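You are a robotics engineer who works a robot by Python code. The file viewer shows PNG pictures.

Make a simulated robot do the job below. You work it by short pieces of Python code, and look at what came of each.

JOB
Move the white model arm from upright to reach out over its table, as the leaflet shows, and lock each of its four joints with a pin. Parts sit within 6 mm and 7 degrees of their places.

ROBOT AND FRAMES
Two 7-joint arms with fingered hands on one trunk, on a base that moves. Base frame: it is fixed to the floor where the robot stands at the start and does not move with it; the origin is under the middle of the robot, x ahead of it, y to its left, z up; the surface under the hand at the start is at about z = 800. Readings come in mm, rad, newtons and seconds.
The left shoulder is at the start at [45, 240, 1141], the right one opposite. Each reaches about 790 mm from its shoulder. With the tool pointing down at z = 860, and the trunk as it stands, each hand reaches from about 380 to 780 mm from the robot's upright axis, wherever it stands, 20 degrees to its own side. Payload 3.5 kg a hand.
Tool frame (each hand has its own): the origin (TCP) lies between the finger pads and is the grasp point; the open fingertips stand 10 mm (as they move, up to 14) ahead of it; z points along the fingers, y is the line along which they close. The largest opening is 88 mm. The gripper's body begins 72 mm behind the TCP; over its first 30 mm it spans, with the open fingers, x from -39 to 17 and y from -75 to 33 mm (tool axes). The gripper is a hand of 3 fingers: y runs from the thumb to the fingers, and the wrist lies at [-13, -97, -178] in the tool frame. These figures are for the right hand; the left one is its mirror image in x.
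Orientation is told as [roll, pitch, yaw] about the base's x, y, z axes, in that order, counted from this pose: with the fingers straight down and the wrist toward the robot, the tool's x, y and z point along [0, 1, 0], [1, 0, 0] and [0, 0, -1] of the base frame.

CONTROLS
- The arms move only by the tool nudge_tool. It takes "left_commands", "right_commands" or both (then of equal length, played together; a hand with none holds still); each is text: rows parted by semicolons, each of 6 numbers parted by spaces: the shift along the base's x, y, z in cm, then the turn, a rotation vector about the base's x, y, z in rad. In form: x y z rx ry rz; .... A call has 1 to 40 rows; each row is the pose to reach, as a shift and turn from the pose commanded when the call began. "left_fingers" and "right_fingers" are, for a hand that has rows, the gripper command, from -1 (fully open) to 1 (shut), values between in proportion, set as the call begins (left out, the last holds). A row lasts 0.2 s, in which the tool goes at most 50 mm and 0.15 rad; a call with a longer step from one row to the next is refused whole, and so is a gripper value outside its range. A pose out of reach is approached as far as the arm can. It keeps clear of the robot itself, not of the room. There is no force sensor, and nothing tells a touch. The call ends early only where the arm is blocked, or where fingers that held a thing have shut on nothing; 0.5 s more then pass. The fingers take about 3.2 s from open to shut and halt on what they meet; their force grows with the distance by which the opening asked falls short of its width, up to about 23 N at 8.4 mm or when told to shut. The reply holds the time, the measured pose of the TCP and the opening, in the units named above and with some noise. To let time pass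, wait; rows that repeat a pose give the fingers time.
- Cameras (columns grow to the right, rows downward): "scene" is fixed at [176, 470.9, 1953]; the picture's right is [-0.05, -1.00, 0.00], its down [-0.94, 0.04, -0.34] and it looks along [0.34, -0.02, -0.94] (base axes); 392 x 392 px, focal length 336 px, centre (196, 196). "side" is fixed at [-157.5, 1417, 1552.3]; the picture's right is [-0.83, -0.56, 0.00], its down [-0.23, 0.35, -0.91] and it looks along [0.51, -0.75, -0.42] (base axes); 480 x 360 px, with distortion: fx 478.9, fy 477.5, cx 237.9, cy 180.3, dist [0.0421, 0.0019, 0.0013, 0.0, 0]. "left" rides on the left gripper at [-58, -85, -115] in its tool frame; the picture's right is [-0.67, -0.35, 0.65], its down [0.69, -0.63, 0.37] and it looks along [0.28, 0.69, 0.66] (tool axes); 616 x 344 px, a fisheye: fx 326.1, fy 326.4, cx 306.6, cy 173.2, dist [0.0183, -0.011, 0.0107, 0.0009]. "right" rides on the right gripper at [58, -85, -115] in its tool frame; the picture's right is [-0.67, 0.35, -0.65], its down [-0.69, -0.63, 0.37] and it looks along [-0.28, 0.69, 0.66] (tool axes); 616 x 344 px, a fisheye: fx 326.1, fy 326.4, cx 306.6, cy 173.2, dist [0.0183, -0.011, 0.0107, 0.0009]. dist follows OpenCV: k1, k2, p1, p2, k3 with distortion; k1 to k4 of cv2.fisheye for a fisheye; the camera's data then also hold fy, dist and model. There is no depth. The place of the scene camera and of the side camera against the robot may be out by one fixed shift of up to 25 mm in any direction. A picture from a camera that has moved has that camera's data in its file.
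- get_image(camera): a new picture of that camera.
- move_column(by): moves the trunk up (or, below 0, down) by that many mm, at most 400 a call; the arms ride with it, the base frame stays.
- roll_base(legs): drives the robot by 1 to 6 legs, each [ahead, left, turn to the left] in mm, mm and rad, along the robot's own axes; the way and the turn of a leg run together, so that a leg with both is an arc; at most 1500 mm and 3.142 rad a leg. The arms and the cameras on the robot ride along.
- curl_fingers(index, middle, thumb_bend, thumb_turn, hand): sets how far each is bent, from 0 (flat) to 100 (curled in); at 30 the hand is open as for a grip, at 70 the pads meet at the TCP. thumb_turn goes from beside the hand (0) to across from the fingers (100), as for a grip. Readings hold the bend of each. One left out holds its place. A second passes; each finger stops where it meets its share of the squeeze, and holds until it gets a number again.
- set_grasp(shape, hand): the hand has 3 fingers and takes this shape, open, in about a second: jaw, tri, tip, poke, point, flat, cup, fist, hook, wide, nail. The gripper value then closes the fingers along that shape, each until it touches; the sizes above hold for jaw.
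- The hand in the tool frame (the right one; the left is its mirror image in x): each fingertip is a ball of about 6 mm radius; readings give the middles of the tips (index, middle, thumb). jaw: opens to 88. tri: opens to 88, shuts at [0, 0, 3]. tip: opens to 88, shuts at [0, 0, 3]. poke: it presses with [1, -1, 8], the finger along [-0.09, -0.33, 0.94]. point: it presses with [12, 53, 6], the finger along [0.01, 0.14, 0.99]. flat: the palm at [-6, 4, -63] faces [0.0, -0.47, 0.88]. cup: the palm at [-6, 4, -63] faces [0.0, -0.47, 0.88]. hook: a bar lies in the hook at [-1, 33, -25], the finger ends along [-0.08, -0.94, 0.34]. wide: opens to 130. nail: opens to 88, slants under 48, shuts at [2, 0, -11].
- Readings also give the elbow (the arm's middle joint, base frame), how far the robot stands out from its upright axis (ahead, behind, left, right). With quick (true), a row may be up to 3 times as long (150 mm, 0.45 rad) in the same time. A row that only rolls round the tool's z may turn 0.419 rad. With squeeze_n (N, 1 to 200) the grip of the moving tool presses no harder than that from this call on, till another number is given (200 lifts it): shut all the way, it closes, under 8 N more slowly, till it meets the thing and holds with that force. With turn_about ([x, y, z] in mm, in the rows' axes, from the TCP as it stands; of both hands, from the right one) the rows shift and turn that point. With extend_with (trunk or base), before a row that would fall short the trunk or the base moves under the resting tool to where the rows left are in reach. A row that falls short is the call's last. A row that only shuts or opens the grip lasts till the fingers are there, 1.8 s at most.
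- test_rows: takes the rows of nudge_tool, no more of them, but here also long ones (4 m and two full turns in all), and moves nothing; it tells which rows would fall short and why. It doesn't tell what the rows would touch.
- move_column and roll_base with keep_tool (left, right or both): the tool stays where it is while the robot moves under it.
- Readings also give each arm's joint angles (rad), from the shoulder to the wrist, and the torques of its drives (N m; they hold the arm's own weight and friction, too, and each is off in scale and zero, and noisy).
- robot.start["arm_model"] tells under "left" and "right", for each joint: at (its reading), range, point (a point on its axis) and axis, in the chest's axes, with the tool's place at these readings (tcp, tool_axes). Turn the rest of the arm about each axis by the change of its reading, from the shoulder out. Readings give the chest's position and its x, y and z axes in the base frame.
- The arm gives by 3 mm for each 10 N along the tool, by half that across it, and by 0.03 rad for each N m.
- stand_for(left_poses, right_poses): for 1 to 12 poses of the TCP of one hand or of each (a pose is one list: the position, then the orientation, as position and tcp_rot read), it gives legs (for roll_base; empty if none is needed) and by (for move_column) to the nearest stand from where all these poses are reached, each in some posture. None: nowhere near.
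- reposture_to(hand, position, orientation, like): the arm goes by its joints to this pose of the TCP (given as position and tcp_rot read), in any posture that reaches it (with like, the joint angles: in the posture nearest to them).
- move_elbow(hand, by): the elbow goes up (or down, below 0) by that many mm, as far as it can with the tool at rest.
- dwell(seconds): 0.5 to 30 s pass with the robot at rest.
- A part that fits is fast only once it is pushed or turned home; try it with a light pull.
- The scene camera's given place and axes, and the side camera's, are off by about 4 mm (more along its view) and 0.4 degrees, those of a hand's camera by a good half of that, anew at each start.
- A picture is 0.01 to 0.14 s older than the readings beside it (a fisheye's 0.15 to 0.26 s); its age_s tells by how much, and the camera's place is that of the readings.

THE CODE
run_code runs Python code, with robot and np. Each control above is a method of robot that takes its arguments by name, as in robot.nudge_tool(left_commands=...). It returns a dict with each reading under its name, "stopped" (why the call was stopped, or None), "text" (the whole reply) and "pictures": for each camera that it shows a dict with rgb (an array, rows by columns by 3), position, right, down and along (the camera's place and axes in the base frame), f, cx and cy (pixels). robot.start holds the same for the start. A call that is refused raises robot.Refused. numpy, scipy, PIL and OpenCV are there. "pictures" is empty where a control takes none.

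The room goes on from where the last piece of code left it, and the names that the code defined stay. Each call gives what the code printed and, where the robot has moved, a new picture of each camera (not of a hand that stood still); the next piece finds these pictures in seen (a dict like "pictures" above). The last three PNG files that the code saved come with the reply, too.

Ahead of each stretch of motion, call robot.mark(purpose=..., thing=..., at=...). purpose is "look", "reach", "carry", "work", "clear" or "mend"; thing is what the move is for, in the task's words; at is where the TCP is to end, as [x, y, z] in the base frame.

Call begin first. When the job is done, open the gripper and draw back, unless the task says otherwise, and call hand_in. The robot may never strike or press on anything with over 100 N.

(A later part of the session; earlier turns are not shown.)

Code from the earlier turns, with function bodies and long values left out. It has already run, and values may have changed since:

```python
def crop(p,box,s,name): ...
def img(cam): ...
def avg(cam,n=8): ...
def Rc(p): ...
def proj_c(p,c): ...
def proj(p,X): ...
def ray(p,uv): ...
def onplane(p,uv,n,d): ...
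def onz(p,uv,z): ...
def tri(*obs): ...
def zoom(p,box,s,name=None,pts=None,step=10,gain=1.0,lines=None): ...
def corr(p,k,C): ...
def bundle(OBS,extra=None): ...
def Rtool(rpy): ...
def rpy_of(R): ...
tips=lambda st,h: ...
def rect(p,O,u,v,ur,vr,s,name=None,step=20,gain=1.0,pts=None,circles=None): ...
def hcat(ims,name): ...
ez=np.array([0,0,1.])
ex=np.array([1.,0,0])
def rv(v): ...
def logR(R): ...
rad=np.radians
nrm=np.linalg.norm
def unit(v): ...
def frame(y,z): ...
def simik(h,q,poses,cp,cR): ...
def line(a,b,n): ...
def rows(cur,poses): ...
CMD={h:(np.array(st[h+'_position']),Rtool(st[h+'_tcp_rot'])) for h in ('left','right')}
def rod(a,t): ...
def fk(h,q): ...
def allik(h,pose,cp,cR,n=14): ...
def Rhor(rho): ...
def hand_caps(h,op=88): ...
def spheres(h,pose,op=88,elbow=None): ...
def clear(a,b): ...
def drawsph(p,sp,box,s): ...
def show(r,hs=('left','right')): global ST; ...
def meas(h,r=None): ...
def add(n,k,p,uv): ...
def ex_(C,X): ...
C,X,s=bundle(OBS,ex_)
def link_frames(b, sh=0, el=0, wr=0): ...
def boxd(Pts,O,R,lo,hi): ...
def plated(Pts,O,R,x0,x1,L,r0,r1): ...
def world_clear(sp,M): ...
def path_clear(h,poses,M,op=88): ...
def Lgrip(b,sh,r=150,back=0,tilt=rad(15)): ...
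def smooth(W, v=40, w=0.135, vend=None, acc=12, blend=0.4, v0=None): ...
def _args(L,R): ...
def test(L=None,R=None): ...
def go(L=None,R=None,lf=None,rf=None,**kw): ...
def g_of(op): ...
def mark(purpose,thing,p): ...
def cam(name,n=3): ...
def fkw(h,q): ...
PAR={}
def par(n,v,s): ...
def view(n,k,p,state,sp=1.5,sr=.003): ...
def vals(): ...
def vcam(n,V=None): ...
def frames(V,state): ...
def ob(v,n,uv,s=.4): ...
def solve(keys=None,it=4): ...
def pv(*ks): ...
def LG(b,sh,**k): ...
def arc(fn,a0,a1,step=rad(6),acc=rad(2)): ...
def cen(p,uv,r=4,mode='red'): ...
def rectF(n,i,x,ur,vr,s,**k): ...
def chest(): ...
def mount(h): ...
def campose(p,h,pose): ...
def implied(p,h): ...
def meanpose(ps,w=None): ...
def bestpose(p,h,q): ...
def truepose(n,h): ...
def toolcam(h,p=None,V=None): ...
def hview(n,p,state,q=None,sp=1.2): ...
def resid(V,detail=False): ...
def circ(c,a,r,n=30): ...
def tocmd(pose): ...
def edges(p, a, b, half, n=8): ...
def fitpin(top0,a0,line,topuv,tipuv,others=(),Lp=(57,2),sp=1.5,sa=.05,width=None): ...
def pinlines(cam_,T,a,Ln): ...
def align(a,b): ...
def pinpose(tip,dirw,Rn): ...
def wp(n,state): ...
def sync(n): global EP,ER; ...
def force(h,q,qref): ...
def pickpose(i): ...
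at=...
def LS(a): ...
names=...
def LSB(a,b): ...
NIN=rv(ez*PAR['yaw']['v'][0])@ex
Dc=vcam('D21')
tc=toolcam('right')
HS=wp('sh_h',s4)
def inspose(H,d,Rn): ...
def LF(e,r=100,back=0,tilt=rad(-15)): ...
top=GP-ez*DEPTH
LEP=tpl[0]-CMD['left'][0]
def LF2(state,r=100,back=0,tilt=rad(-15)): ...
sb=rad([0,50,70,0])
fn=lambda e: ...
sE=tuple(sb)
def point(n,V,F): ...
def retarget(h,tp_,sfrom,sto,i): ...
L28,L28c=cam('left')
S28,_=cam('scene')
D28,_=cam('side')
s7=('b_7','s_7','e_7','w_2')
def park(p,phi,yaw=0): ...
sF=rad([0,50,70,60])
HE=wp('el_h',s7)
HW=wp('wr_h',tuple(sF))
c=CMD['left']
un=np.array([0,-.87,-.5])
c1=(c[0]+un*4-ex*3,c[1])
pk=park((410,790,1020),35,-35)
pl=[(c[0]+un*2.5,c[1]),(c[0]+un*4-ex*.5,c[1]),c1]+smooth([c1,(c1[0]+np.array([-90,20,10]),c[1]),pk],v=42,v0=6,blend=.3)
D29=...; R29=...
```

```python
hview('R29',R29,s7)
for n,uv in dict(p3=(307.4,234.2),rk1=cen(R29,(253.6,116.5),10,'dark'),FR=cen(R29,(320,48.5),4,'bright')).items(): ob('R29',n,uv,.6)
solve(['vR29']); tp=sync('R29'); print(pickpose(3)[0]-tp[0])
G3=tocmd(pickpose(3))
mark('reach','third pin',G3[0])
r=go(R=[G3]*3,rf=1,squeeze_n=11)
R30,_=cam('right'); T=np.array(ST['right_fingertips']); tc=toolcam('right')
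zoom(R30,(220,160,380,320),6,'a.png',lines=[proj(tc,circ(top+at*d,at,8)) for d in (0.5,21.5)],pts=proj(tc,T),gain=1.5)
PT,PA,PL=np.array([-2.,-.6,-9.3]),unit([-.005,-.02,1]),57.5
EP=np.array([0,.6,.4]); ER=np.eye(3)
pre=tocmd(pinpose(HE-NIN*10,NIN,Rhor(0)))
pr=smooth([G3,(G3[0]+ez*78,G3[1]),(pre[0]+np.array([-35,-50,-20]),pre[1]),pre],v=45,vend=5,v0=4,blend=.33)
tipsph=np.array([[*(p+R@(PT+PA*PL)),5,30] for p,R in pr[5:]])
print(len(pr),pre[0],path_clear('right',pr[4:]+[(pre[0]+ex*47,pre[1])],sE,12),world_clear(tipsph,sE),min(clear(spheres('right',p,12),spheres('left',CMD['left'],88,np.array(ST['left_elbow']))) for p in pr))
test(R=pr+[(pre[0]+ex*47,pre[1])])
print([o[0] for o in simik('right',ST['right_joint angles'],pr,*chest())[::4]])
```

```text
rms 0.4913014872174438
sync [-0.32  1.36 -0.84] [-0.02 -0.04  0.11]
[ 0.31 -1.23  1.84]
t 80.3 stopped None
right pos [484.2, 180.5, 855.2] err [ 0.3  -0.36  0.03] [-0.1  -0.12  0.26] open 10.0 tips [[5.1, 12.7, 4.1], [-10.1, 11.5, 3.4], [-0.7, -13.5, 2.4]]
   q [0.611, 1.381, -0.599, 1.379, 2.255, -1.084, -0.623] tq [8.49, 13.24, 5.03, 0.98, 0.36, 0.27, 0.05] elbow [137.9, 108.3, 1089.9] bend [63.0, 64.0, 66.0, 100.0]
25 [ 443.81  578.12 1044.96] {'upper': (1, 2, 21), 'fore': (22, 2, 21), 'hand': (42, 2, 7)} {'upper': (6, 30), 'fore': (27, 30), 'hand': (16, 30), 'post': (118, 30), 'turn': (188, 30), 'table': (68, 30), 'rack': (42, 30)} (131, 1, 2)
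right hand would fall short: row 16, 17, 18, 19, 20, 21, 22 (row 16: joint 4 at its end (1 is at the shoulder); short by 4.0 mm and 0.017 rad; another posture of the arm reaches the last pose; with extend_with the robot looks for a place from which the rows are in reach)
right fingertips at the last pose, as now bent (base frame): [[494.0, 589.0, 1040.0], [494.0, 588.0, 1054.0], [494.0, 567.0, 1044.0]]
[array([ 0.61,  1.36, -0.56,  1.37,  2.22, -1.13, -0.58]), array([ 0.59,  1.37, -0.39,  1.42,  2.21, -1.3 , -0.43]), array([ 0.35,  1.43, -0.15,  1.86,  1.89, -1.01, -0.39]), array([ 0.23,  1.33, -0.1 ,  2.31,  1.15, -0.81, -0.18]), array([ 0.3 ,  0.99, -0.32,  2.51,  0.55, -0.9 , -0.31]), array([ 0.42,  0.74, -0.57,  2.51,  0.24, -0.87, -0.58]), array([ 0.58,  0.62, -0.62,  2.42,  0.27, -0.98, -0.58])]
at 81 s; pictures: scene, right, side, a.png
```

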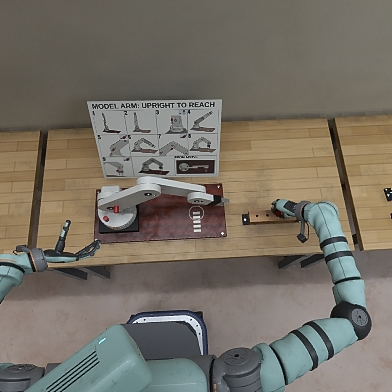

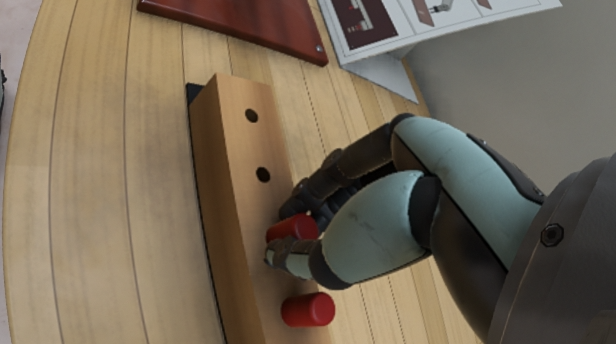

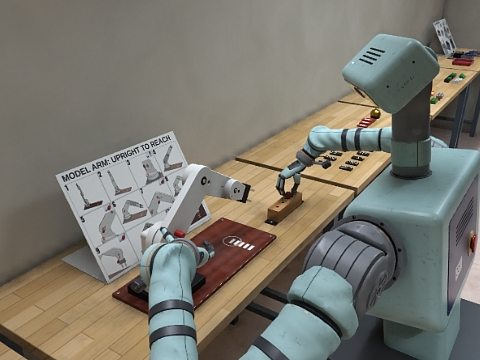

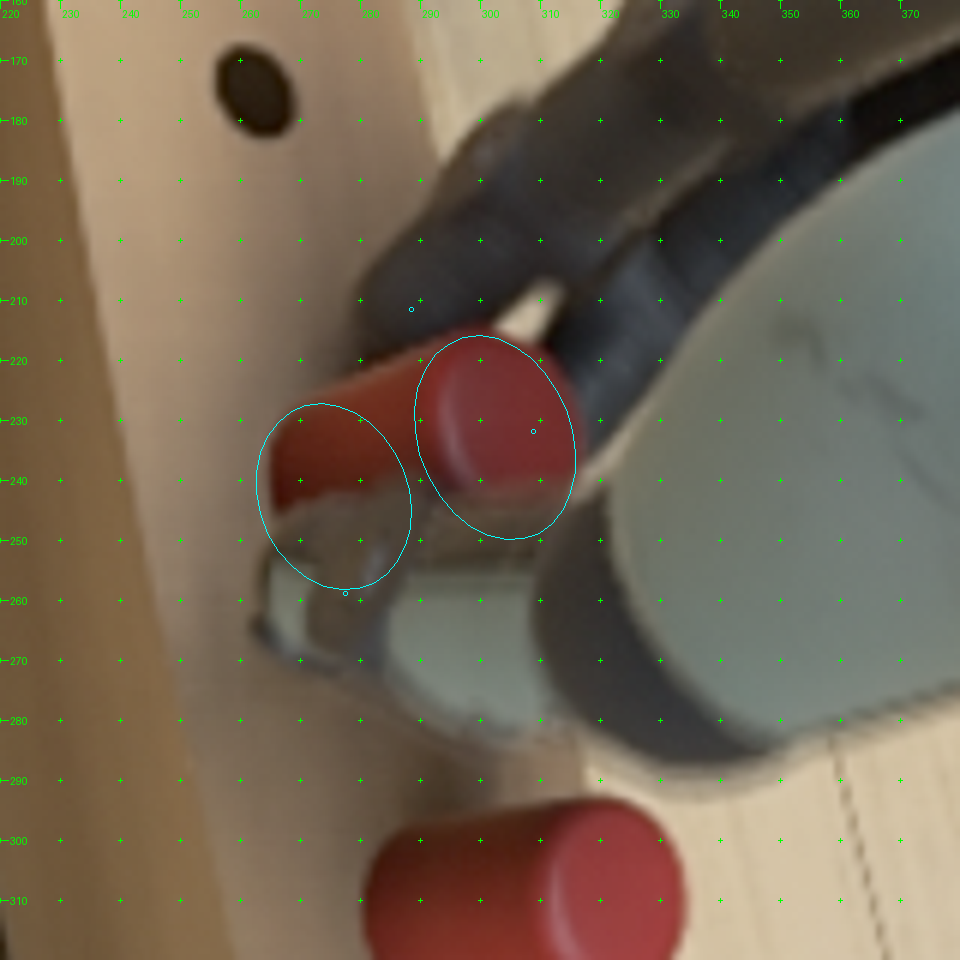

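```python
def carry(G,H,rho,dx=-25,dy=-60,dz=-45,frac=.85):
    pre=tocmd(pinpose(H-NIN*10,NIN,Rhor(rho)))
    Rv=rv(logR(pre[1]@G[1].T)*frac)@G[1]
    return smooth([G,(G[0]+ez*78,G[1]),(pre[0]+np.array([dx,dy,dz]),Rv),pre],v=45,vend=6,v0=4,blend=.33)
for rho in (-15,-28):
    pr=carry(G3,HE,rho,dx=-30); pre=pr[-1]
    tipsph=np.array([[*(p+R@(PT+PA*PL)),5,30] for p,R in pr[5:]])
    print(len(pr),path_clear('right',pr[4:]+[(pre[0]+ex*47,pre[1])],sE,12),world_clear(tipsph,sE))
    test(R=pr+[(pre[0]+ex*47,pre[1])])
    print(np.array([o[0] for o in simik('right',ST['right_joint angles'],pr,*chest())[::-3]]))
R30b,_=cam('right'); zoom(R30b,(220,160,380,320),6,'a.png',lines=[proj(tc,circ(top+at*d,at,8)) for d in (0.5,21.5)],gain=1.5)
```

```text
22 {'upper': (1, 2, 18), 'fore': (22, 2, 18), 'hand': (36, 2, 6)} {'upper': (6, 30), 'fore': (27, 30), 'hand': (17, 30), 'post': (118, 30), 'turn': (182, 30), 'table': (69, 30), 'rack': (43, 30)}
right hand would fall short: row 16, 17 (row 16: joint 4 at its end (1 is at the shoulder); short by 22.0 mm and 0.087 rad; another posture of the arm reaches the last pose; with extend_with the robot looks for a place from which the rows are in reach)
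right fingertips at the last pose, as now bent (base frame): [[493.0, 591.0, 1043.0], [494.0, 586.0, 1057.0], [494.0, 569.0, 1043.0]]
[[ 0.48  0.57 -0.62  2.38 -0.01 -0.75 -0.37]
 [ 0.39  0.62 -0.57  2.44  0.06 -0.79 -0.32]
 [ 0.26  0.79 -0.41  2.51  0.32 -0.88 -0.17]
 [ 0.23  1.15 -0.16  2.4   0.87 -0.85  0.  ]
 [ 0.25  1.43 -0.12  2.07  1.6  -0.8  -0.24]
 [ 0.46  1.42 -0.25  1.66  2.09 -1.14 -0.39]
 [ 0.59  1.36 -0.43  1.4   2.21 -1.25 -0.48]
 [ 0.61  1.36 -0.56  1.37  2.22 -1.13 -0.58]]
22 {'upper': (1, 2, 18), 'fore': (22, 2, 18), 'hand': (36, 2, 6)} {'upper': (6, 30), 'fore': (27, 30), 'hand': (17, 30), 'post': (118, 30), 'turn': (181, 30), 'table': (68, 30), 'rack': (42, 30)}
every row is in reach
right fingertips at the last pose, as now bent (base frame): [[494.0, 591.0, 1046.0], [494.0, 583.0, 1059.0], [494.0, 570.0, 1041.0]]
[[ 0.35  0.42 -0.56  2.33 -0.18 -0.54 -0.31]
 [ 0.27  0.48 -0.52  2.4  -0.08 -0.6  -0.29]
 [ 0.17  0.67 -0.36  2.5   0.23 -0.75 -0.14]
 [ 0.17  1.07 -0.11  2.4   0.82 -0.81  0.05]
 [ 0.22  1.42 -0.09  2.06  1.58 -0.75 -0.21]
 [ 0.45  1.42 -0.24  1.66  2.09 -1.14 -0.38]
 [ 0.59  1.36 -0.43  1.4   2.21 -1.25 -0.48]
 [ 0.61  1.36 -0.56  1.37  2.22 -1.13 -0.58]]
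at 84 s; pictures: scene, side, a.png
```

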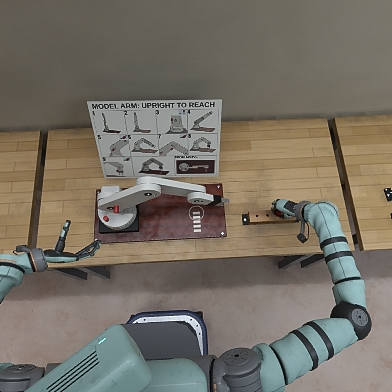

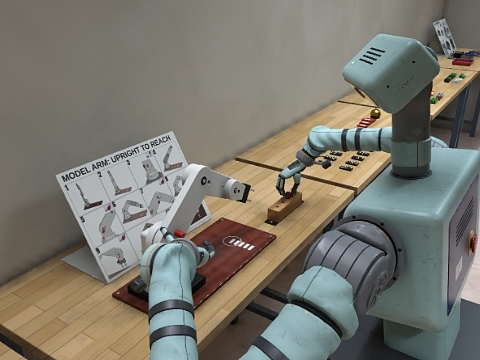

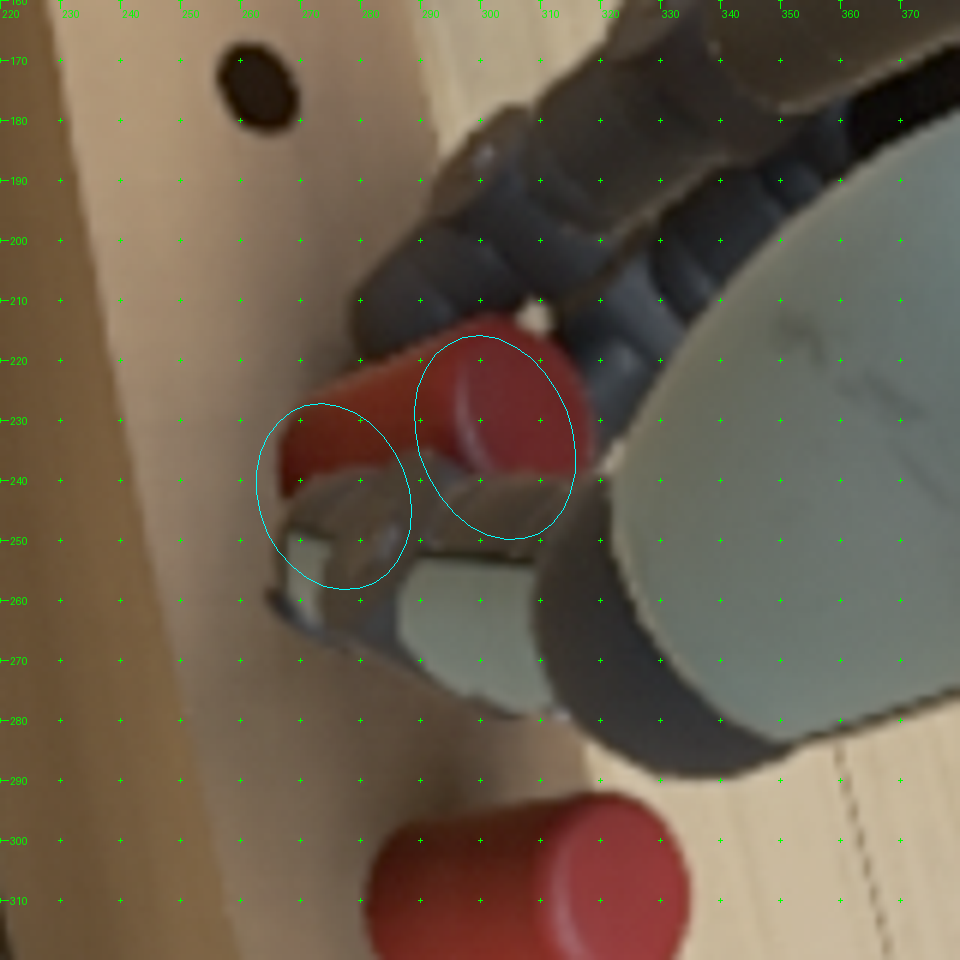

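```python
PT,PA=np.array([-1.7,.3,-9.3]),unit([0,-.02,1])
pr=carry(G3,HE,-28,dx=-30)
mark('carry','third pin, to the elbow joint',pr[-1][0])
r=go(R=pr,squeeze_n=7)
R31,R31c=cam('right',2); S31,_=cam('scene',2); D31,_=cam('side',2); L31,L31c=cam('left',2); ST31=ST
nn=['el','el_h','el_m','el_f','whub','wr_h','shub','sh_m','shf']; Pw=np.array([wp(n,s7) for n in nn]); print(dict(zip(nn,proj(R31c,Pw).round(1).tolist())))
zoom(R31,(130,180,340,330),6.5,'a.png',lines=pinlines(tc,PT,PA,PL),pts=proj(R31c,Pw),gain=1.3)
m=meas('right')
zoom(L31,(270,190,390,310),8,'b.png',lines=pinlines(L31c,m[0]+m[1]@PT,m[1]@PA,PL),pts=proj(L31c,Pw))
hcat([zoom(D31,(195,160,245,210),12),zoom(S31,(135,180,185,230),12)],'c.png')
```

```text
t 90.2 stopped None
right pos [444.7, 576.7, 1044.8] err [ 0.86 -1.33 -0.66] [ 0.02  0.17 -0.15] open 8.4 tips [[4.7, 11.2, 2.8], [-10.0, 10.6, 3.6], [0.7, -10.7, 3.1]]
   q [0.426, 0.555, -0.634, 2.351, -0.358, -0.618, 0.0] tq [6.81, 2.26, 2.52, 4.24, -0.28, 0.22, 0.05] elbow [140.8, 256.1, 888.0] bend [65.0, 67.0, 67.0, 100.0]
{'el': [255.6, 227.1], 'el_h': [237.0, 254.8], 'el_m': [229.9, 265.5], 'el_f': [199.8, 291.0], 'whub': [103.4, 456.3], 'wr_h': [84.0, 485.8], 'shub': [149.3, 22.4], 'sh_m': [105.2, 2.3], 'shf': [87.8, 17.5]}
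at 92 s; pictures: scene, right, side, a.png, b.png, c.png
```

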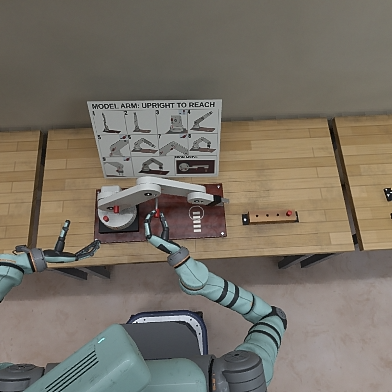

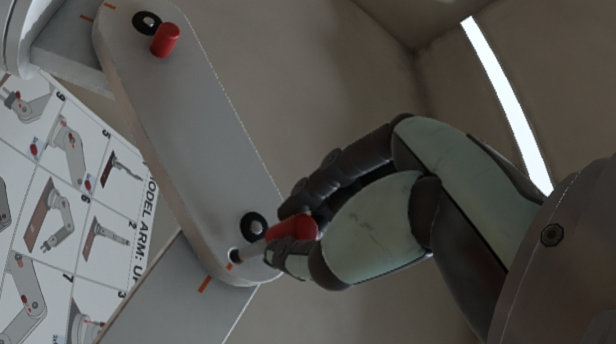

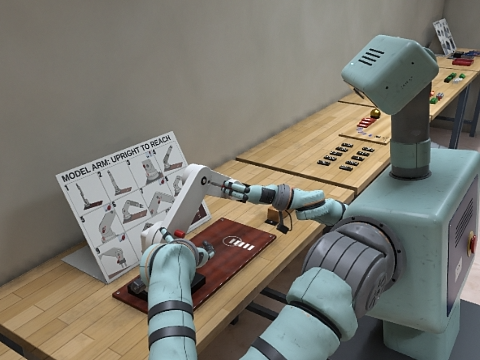

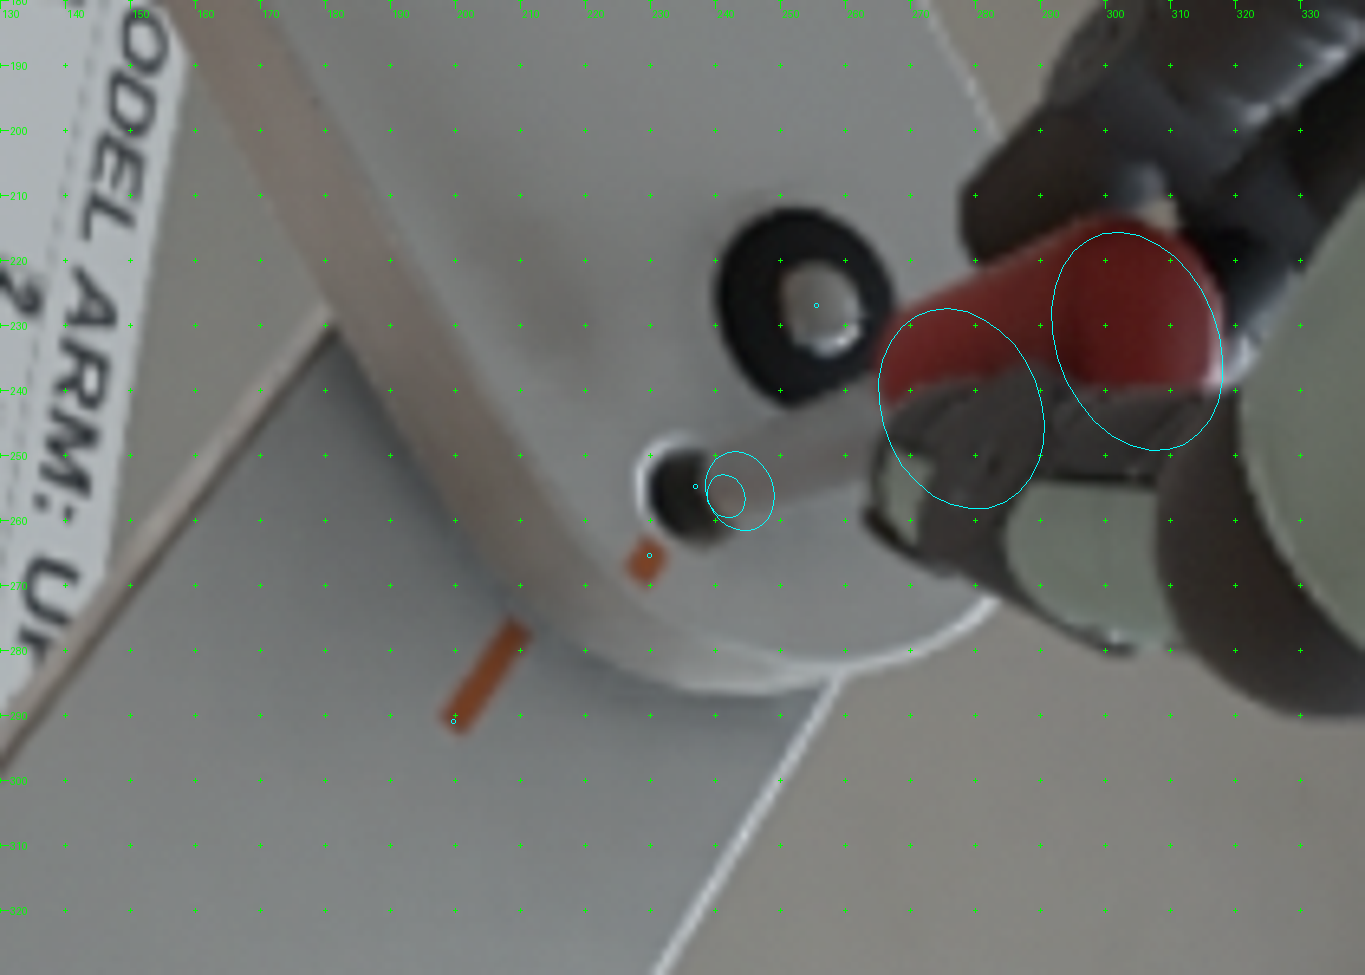

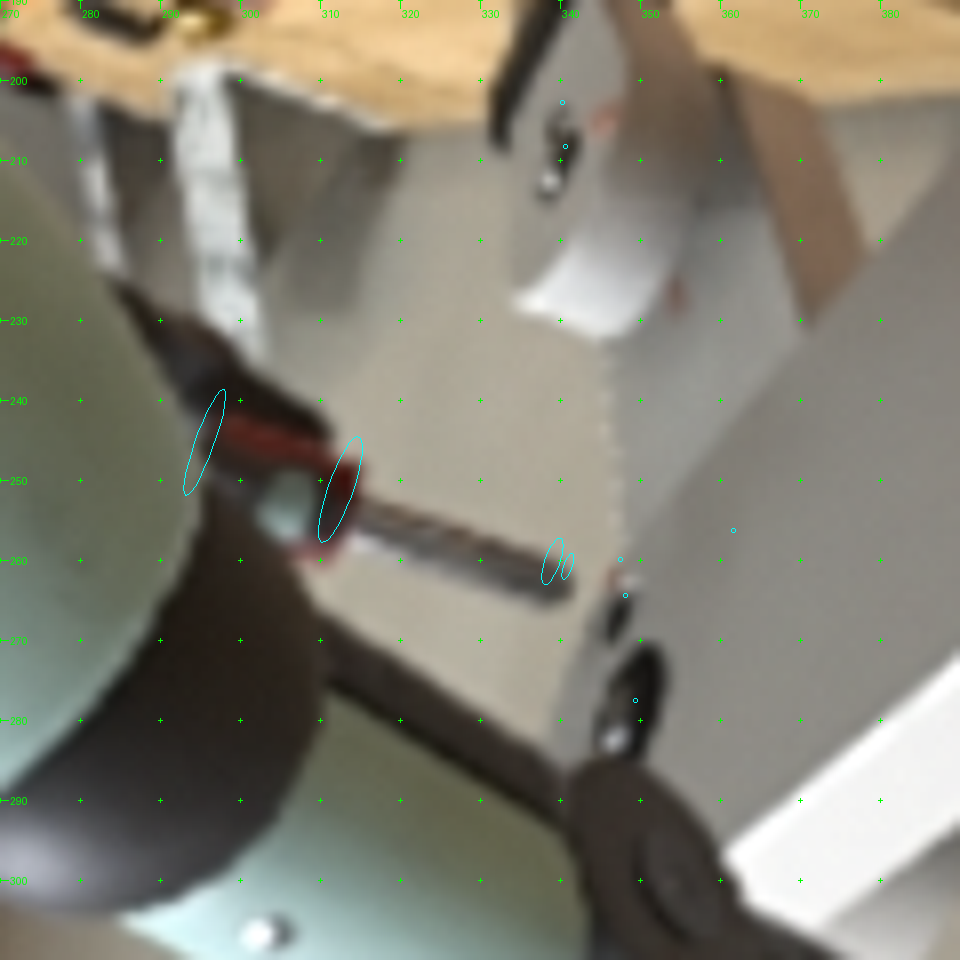

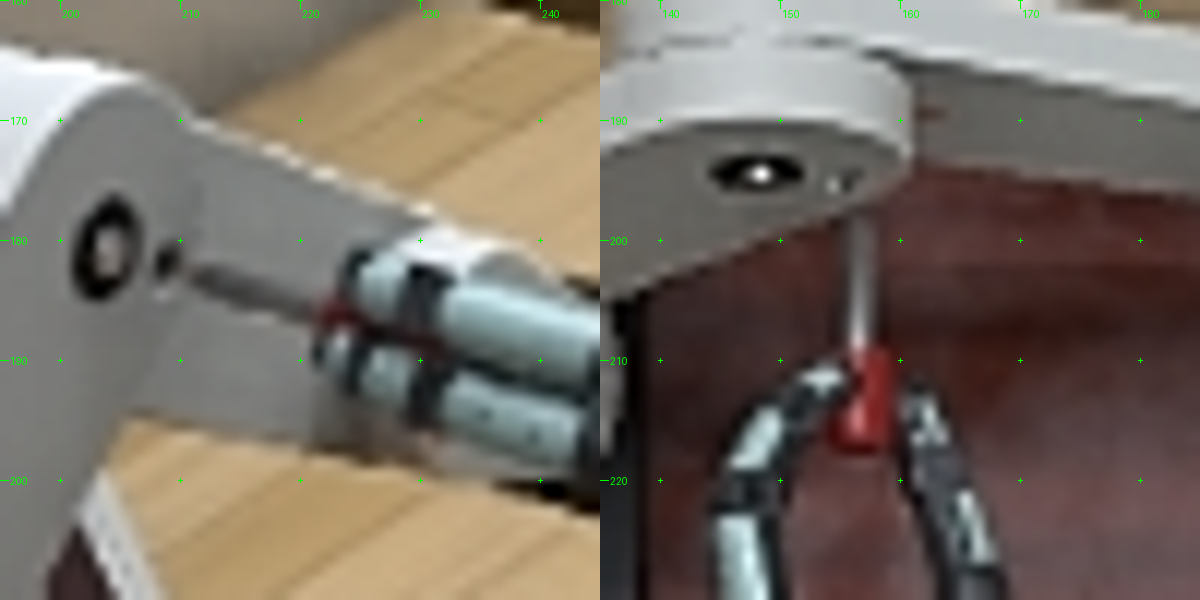

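```python
R31b=img('right')
par('b_8',0,.02); par('s_8',rad(50),.02); par('e_8',rad(70.5),.02); s8=('b_8','s_8','e_8','w_2')
hview('R31',R31,s8); hview('L31',L31,s8); view('S31','S',S31,s8); view('D31','D',D31,s8); view('D29','D',D29,s8)
for n,uv,s_ in (('el',(253.8,227.2),.6),('el_h',(236,255.3),.6),('el_m',(229.4,266.3),.5),('el_f',(199.3,291.6),.5),('shub',cen(R31,(147,22),17,'dark'),2),('shf',cen(R31,(86,17),9),1)): ob('R31',n,uv,s_)
for n,uv in dict(el=(349,278.5),el_h=(347.5,265.8),whub=(339.7,209.7)).items(): ob('L31',n,uv,.7)
for n,uv in dict(el=(148.1,194.4),whub=(196.6,201.2),wr_h=(201.9,201.4)).items(): ob('S31',n,uv,.4)
for n,uv in dict(el=(203.8,180.7),el_h=(208.8,182),whub=(235.6,190.3),wr_h=(238.6,191.3)).items(): ob('D29',n,uv,.4)
solve(); pv('b_8','s_8','e_8','ma')
print([(v,n,np.round(e,1)) for v,n,e in resid(vals(),True) if v[1:] in('31',) and nrm(e)>.4])
tp=sync('R31'); Lc=vcam('L31'); Sc=vcam('S31'); Dc=vcam('D31'); tc=toolcam('right')
EL=edges(L31,(319,255.9),(336,261.3),3.1,5); print([(c.round(1).tolist(),round(w,1)) for c,w in EL])
PT,PA,PL=fitpin(PT,PA,[(248,251.8),(260,247)],(305.8,229.5),(241.3,254.8),[(Lc,tp,'line',c,.6) for c,w in EL]+[(Lc,tp,57,(341,263),.8),(Sc,tp,'line',(156.5,201),.3),(Sc,tp,'line',(156.8,207),.3),(Sc,tp,11,(156.8,213.3),.5),(Dc,tp,'line',(216,184.2),.4)],Lp=(57.5,.3),sp=2,sa=.1)
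HE=wp('el_h',s8); print('world axis',tp[1]@PA,'tip',tp[0]+tp[1]@(PT+PA*PL),'hole',HE)
hcat([zoom(R31b,(215,205,330,280),7,lines=pinlines(tc,PT,PA,PL),gain=1.5),zoom(L31,(290,225,360,295),8,lines=pinlines(Lc,tp[0]+tp[1]@PT,tp[1]@PA,PL)+[proj(Lc,np.array([HE,HE-NIN*60]))])],'a.png')
```

```text
rms 0.48422243671604726
b_8 [-0.18] +- [0.15]
s_8 [49.9] +- [0.18]
e_8 [70.62] +- [0.27]
ma [49.86 69.96 59.86] +- [0.35 0.44 1.07]
[('R31', 'el', array([0.6, 0.3])), ('R31', 'shub', array([ 1.2, -0.2]))]
sync [ 1.84 -1.34  0.24] [ 0.02  0.15 -0.16]
[([319.1, 255.6], np.float64(5.1)), ([323.2, 257.3], np.float64(5.9)), ([327.4, 258.9], np.float64(6.1)), ([331.6, 260.4], np.float64(6.1)), ([335.9, 261.8], np.float64(5.8))]
top [-1.1   1.49 -8.79] axis [-0.   -0.02  1.  ] dev deg 0.1 L 57.6 tip [-1.16  0.43 48.77] res [ 0.3  0.6  0.3  0.  -0.   0.2  0.2  0.8 -0.1  0.   0.4 -0.7 -0.1  0.3  0.5  0.7  0.6  0.3  0.2  0.4  1.1 -0.5 -0.1  0. ]
world axis [ 1.  0. -0.] tip [ 494.43  577.49 1047.26] hole [ 501.83  578.4  1047.67]
at 94 s; pictures: a.png
```

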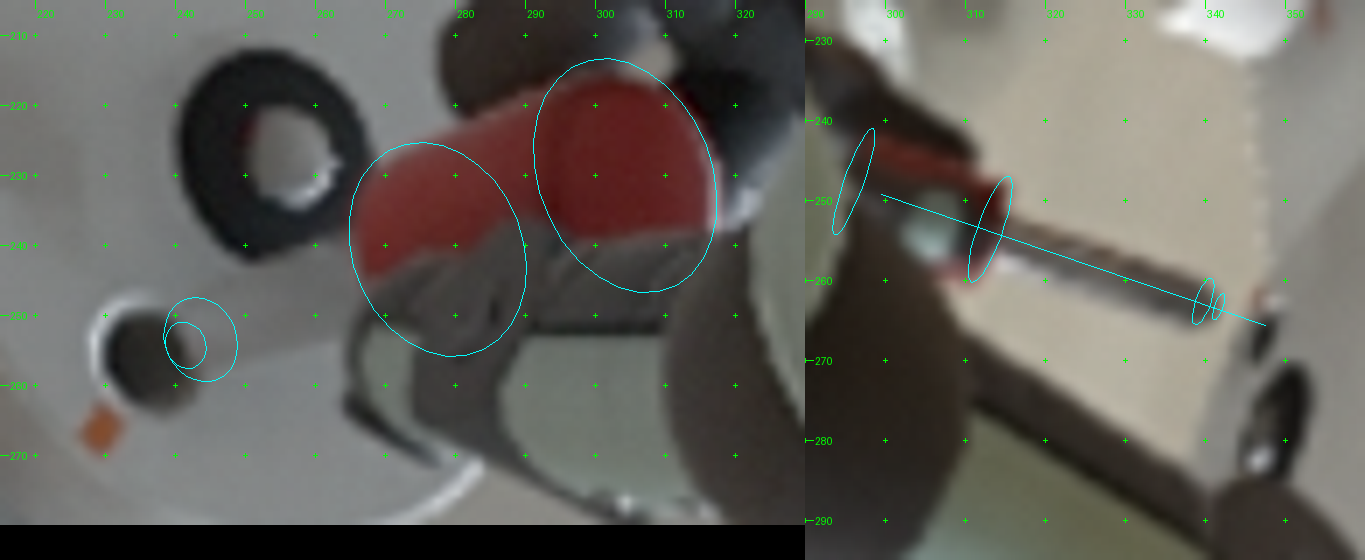

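```python
Rn=tp[1]; HI=HE.copy()
mark('work','third pin, into the elbow joint',inspose(HI,35.5,Rn)[0])
r=go(R=[inspose(HI,d,Rn) for d in (-5,-1.5,3,9,15,20,25,30,33.5,35.5)])
R32,R32c=cam('right',2); S32,_=cam('scene',2); D32,_=cam('side',2); L32,_=cam('left',2); ST32=ST
hcat([zoom(R32,(215,205,330,280),7,lines=pinlines(tc,PT,PA,PL),gain=1.5),zoom(L32,(290,225,360,295),8,lines=[proj(Lc,circ(HE-NIN*d,NIN,8)) for d in (0.5,21.5)])],'a.png')
Pw=np.array([wp(n,s8) for n in names])
zoom(S32,(100,160,240,250),9,'b.png',pts=proj(vcam('S0'),Pw),gain=1.2)
print(force('right',ST,ST31))
```

```text
t 96.2 stopped None
right pos [485.3, 578.8, 1046.0] err [-1.44 -0.22  0.17] [0.02 0.17 0.18] open 7.3 tips [[4.7, 11.2, 2.8], [-10.0, 10.6, 3.6], [-0.4, -10.8, 2.6]]
   q [0.511, 0.545, -0.602, 2.217, -0.339, -0.543, 0.012] tq [8.41, 2.63, 2.36, 4.41, -0.02, 0.45, 0.12] elbow [165.8, 259.6, 896.8] bend [66.0, 67.0, 67.0, 100.0]
[2.67 3.34 0.68]
at 98 s; pictures: scene, right, side, a.png, b.png
```

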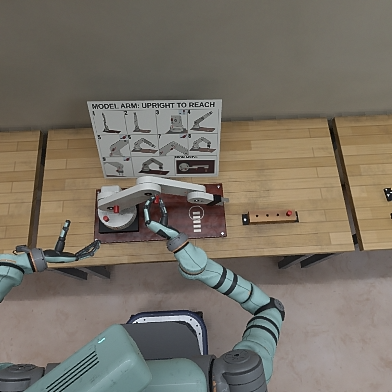

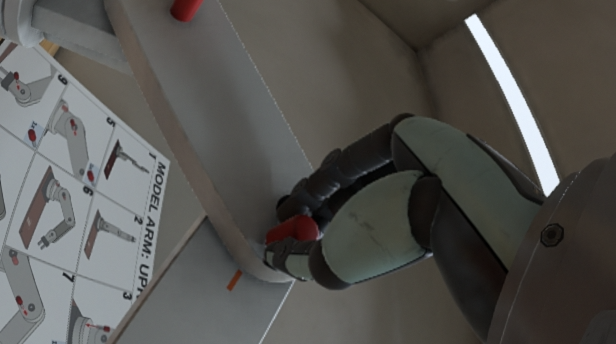

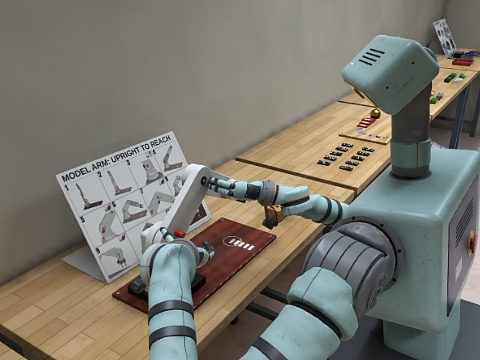

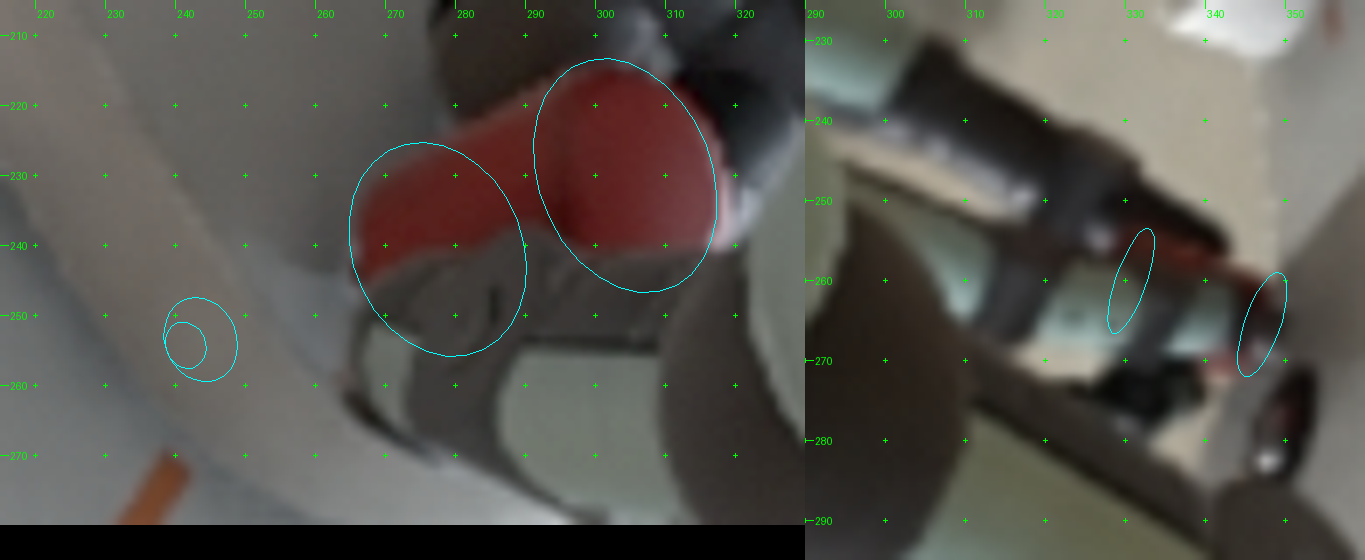

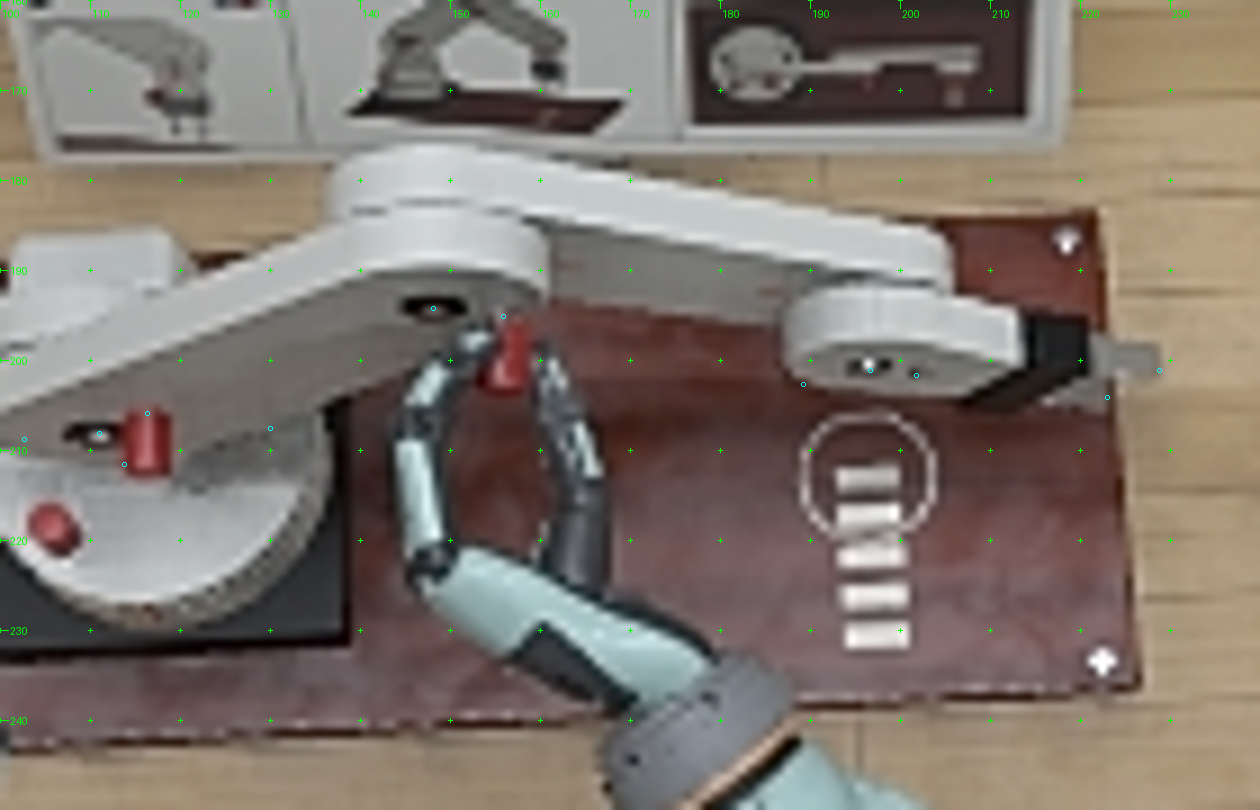

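```python
r=go(R=[inspose(HI,d,Rn) for d in (37.5,39.3,40.3)])
R33,R33c=cam('right',2); S33,_=cam('scene',2); L33,_=cam('left',2); ST33=ST
hcat([zoom(R33,(215,205,330,280),7,lines=pinlines(tc,PT,PA,PL),gain=1.5),zoom(L33,(310,240,360,290),11,lines=[proj(Lc,circ(HE-NIN*d,NIN,8)) for d in (0.5,21.5)],gain=1.5)],'a.png')
zoom(S33,(100,160,240,250),9,'b.png',pts=proj(vcam('S0'),Pw),gain=1.2)
print(force('right',ST,ST31))
V=vals(); O,Rl=frames(V,s8)[3]
hcat([rectF('D29',3,-22,(-45,45),(-35,125),5,step=10,gain=1.6),rectF('D4',3,-22,(-45,45),(-35,125),5,step=10,gain=1.6),rectF('D0',3,-22,(-45,45),(-35,125),5,step=10,gain=1.6)],'c.png')
```

```text
t 100.3 stopped None
right pos [490.9, 578.1, 1045.6] err [-0.64 -0.94 -0.23] [-0.1   0.27  0.11] open 7.1 tips [[4.7, 11.2, 2.8], [-10.0, 8.2, 2.8], [-0.4, -10.8, 2.6]]
   q [0.522, 0.548, -0.597, 2.199, -0.335, -0.532, 0.016] tq [9.33, 3.06, 2.99, 3.98, -0.04, 0.45, 0.11] elbow [168.3, 259.8, 897.1] bend [66.0, 67.0, 68.0, 100.0]
[6.11 4.82 1.72]
at 101 s; pictures: scene, right, side, a.png, b.png, c.png
```

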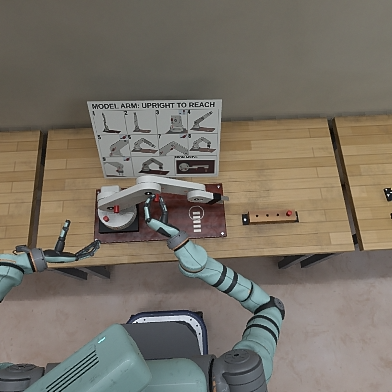

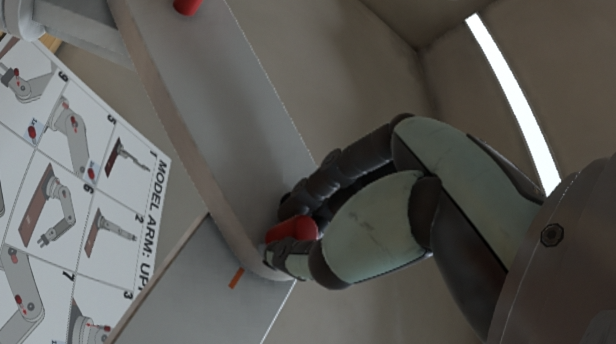

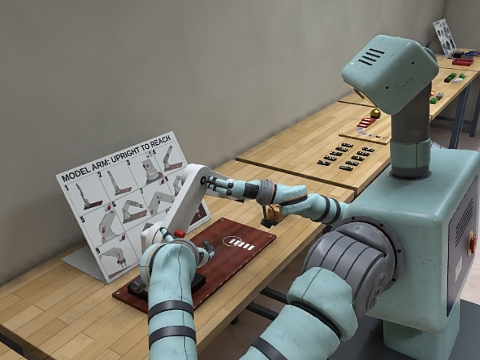

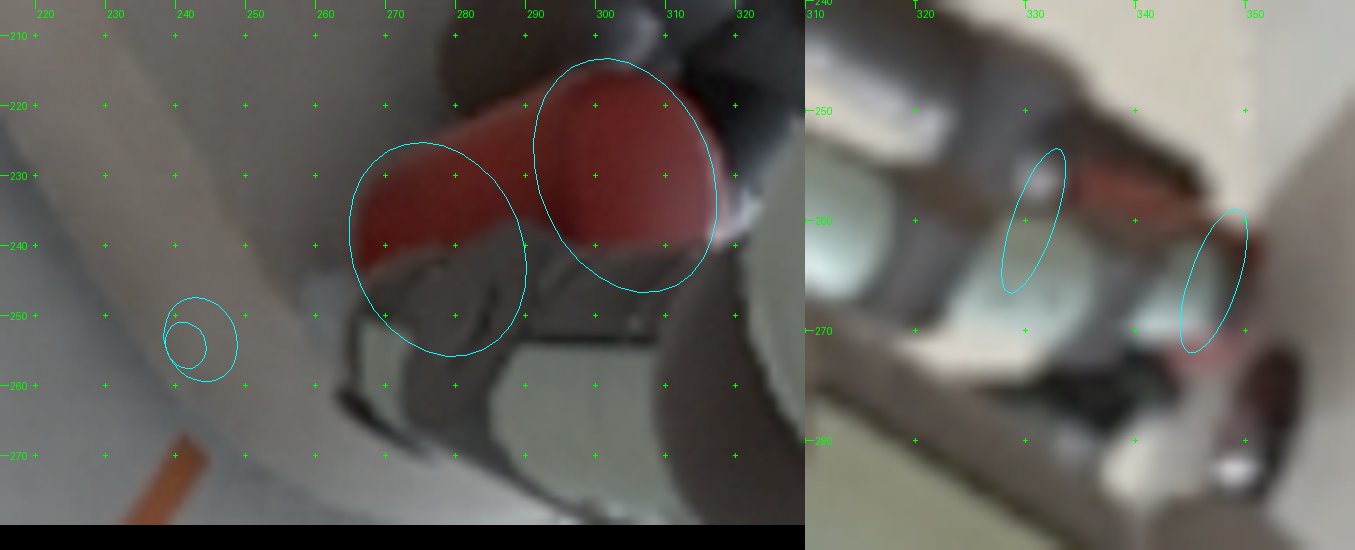

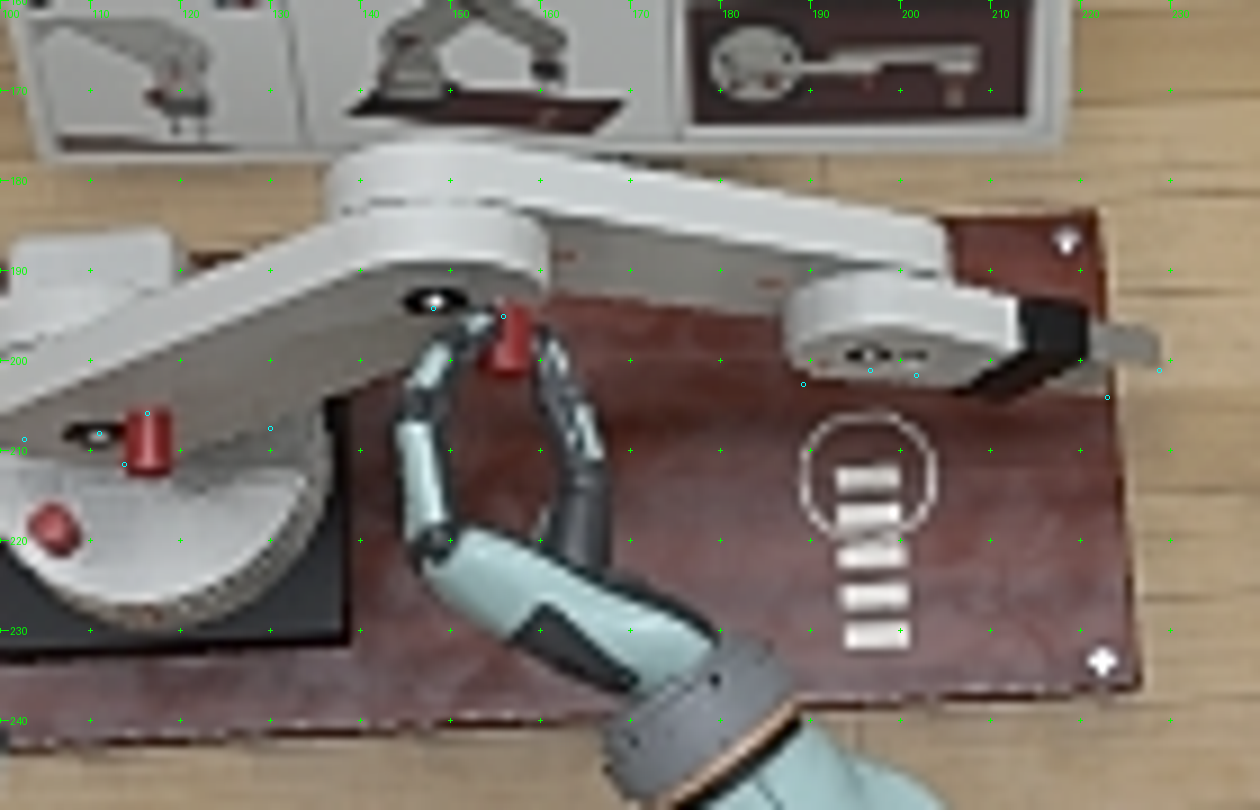

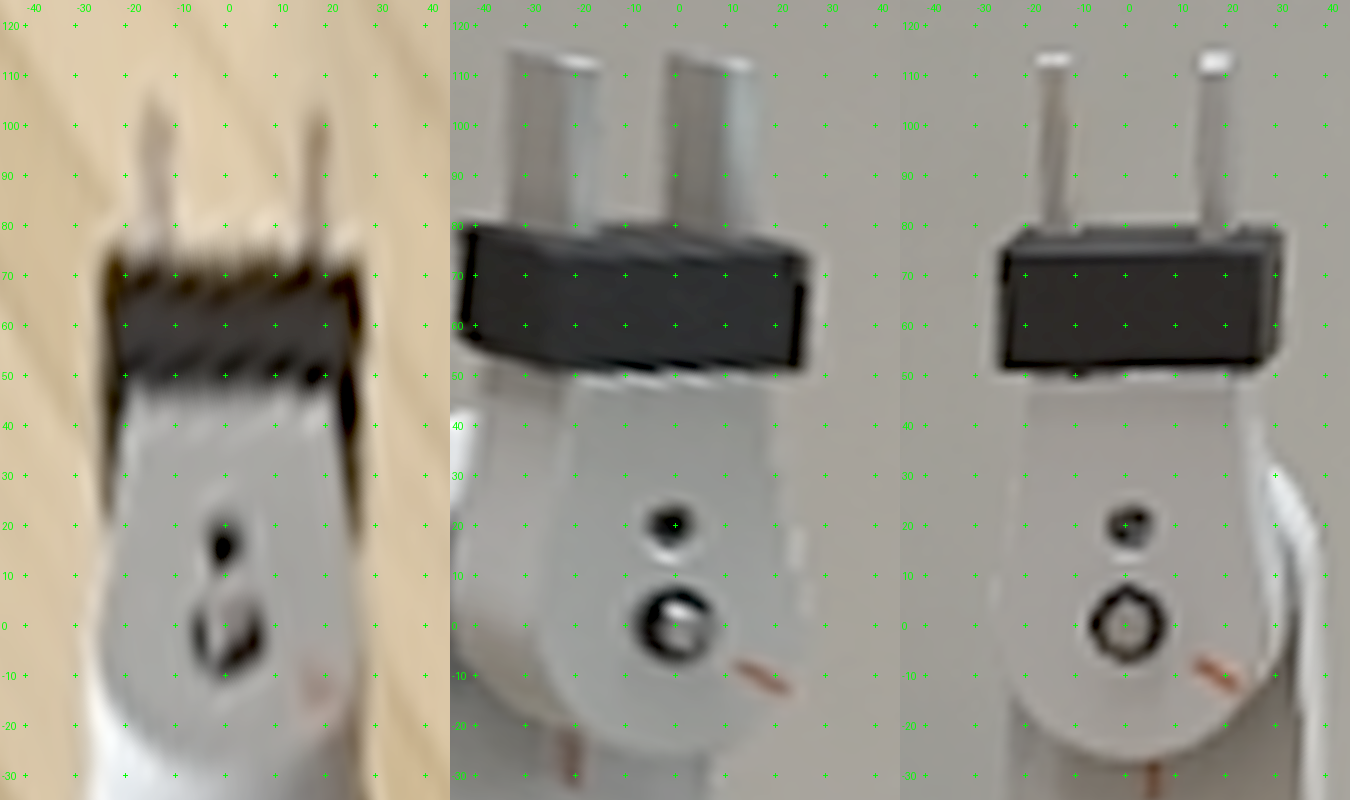

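```python
par('b_9',rad(1),.02); s9=('b_9','s_8','e_8','w_2'); view('S33','S',S33,s9)
for n,uv in dict(el=(148.4,193.4),whub=(196.6,199.4),wr_h=(201.8,199.5)).items(): ob('S33',n,uv,.4)
solve(['b_9']); pv('b_9')
def num(state): return np.array([PAR[a]['v'][0] if isinstance(a,str) else a for a in state])
REP=np.array([-.3,-.3,0.])
def RW(state,back=0,r=63):
    O,Rl=frames(vals(),tuple(state))[3]; R=frame([0,-1,0],[1,0,0])
    return O+Rl@(np.array([-13.,0,r])+1.5*R[:,0]-back*R[:,2])-REP,Rl@R
wa=num(s9); wb=wa.copy(); wb[0]=rad(-.2); wb[3]=rad(60)
c=CMD['right']; g=RW(wa)
c1=(c[0]-ex*1.5,c[1])
mid=(np.array([462,470,975.]),rv(logR(g[1]@c[1].T)*.5)@c[1])
pr=[c1]+smooth([c1,(c[0]+np.array([-34,-3,-3]),c[1]),mid,RW(wa,back=42),g],v=35,v0=2.5,vend=6,blend=.35)
pins=np.array([[*(H-NIN*d),9,0] for H in (HS,wp('el_h',s9)) for d in (6,16)])
print(len(pr),path_clear('right',pr,tuple(wa),76),[clear(spheres('right',p,min(76,16+5*i)),pins)[0] for i,p in enumerate(pr)])
pa=arc(lambda w:RW(wa+(wb-wa)*w/rad(60)),0,rad(60),step=rad(6.5),acc=rad(2))
test(R=pr+pa)
print(np.array([o[0] for o in simik('right',ST['right_joint angles'],pr+pa,*chest())[::-3]]))
print(path_clear('right',pa[-1:],tuple(wb),52))
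```

```text
rms 0.48293647276696017
b_9 [1.14] +- [0.18]
23 {'upper': (5, 2, 0), 'fore': (26, 2, 0), 'hand': (5, 4, 22)} [-5, -2, 2, 6, 13, 15, 13, 12, 14, 20, 31, 46, 63, 82, 101, 118, 135, 152, 167, 178, 170, 165, 162]
every row is in reach
right fingertips at the last pose, as now bent (base frame): [[513.0, 473.0, 909.0], [513.0, 472.0, 923.0], [512.0, 451.0, 914.0]]
[[ 0.31  0.81 -0.51  2.   -0.1  -0.14 -0.63]
 [ 0.39  0.96 -0.61  2.04 -0.03 -0.27 -0.64]
 [ 0.59  1.18 -0.81  2.11  0.14 -0.47 -0.72]
 [ 0.83  1.31 -1.02  2.18  0.37 -0.69 -0.89]
 [ 0.99  1.34 -1.14  2.21  0.51 -0.85 -0.99]
 [ 0.95  1.41 -1.15  2.34  0.43 -0.9  -0.88]
 [ 0.81  1.38 -1.03  2.37  0.21 -0.73 -0.58]
 [ 0.6   1.22 -0.82  2.36 -0.05 -0.62 -0.28]
 [ 0.51  0.97 -0.69  2.35 -0.18 -0.6  -0.12]
 [ 0.47  0.73 -0.64  2.32 -0.29 -0.59 -0.04]
 [ 0.46  0.55 -0.62  2.27 -0.37 -0.56  0.01]
 [ 0.51  0.54 -0.6   2.2  -0.36 -0.53  0.02]]
{'fore': (29, 2, 0), 'hand': (-5, 4, 0), 'table': (18, 9, 0)}
at 103 s; pictures: scene, side
```

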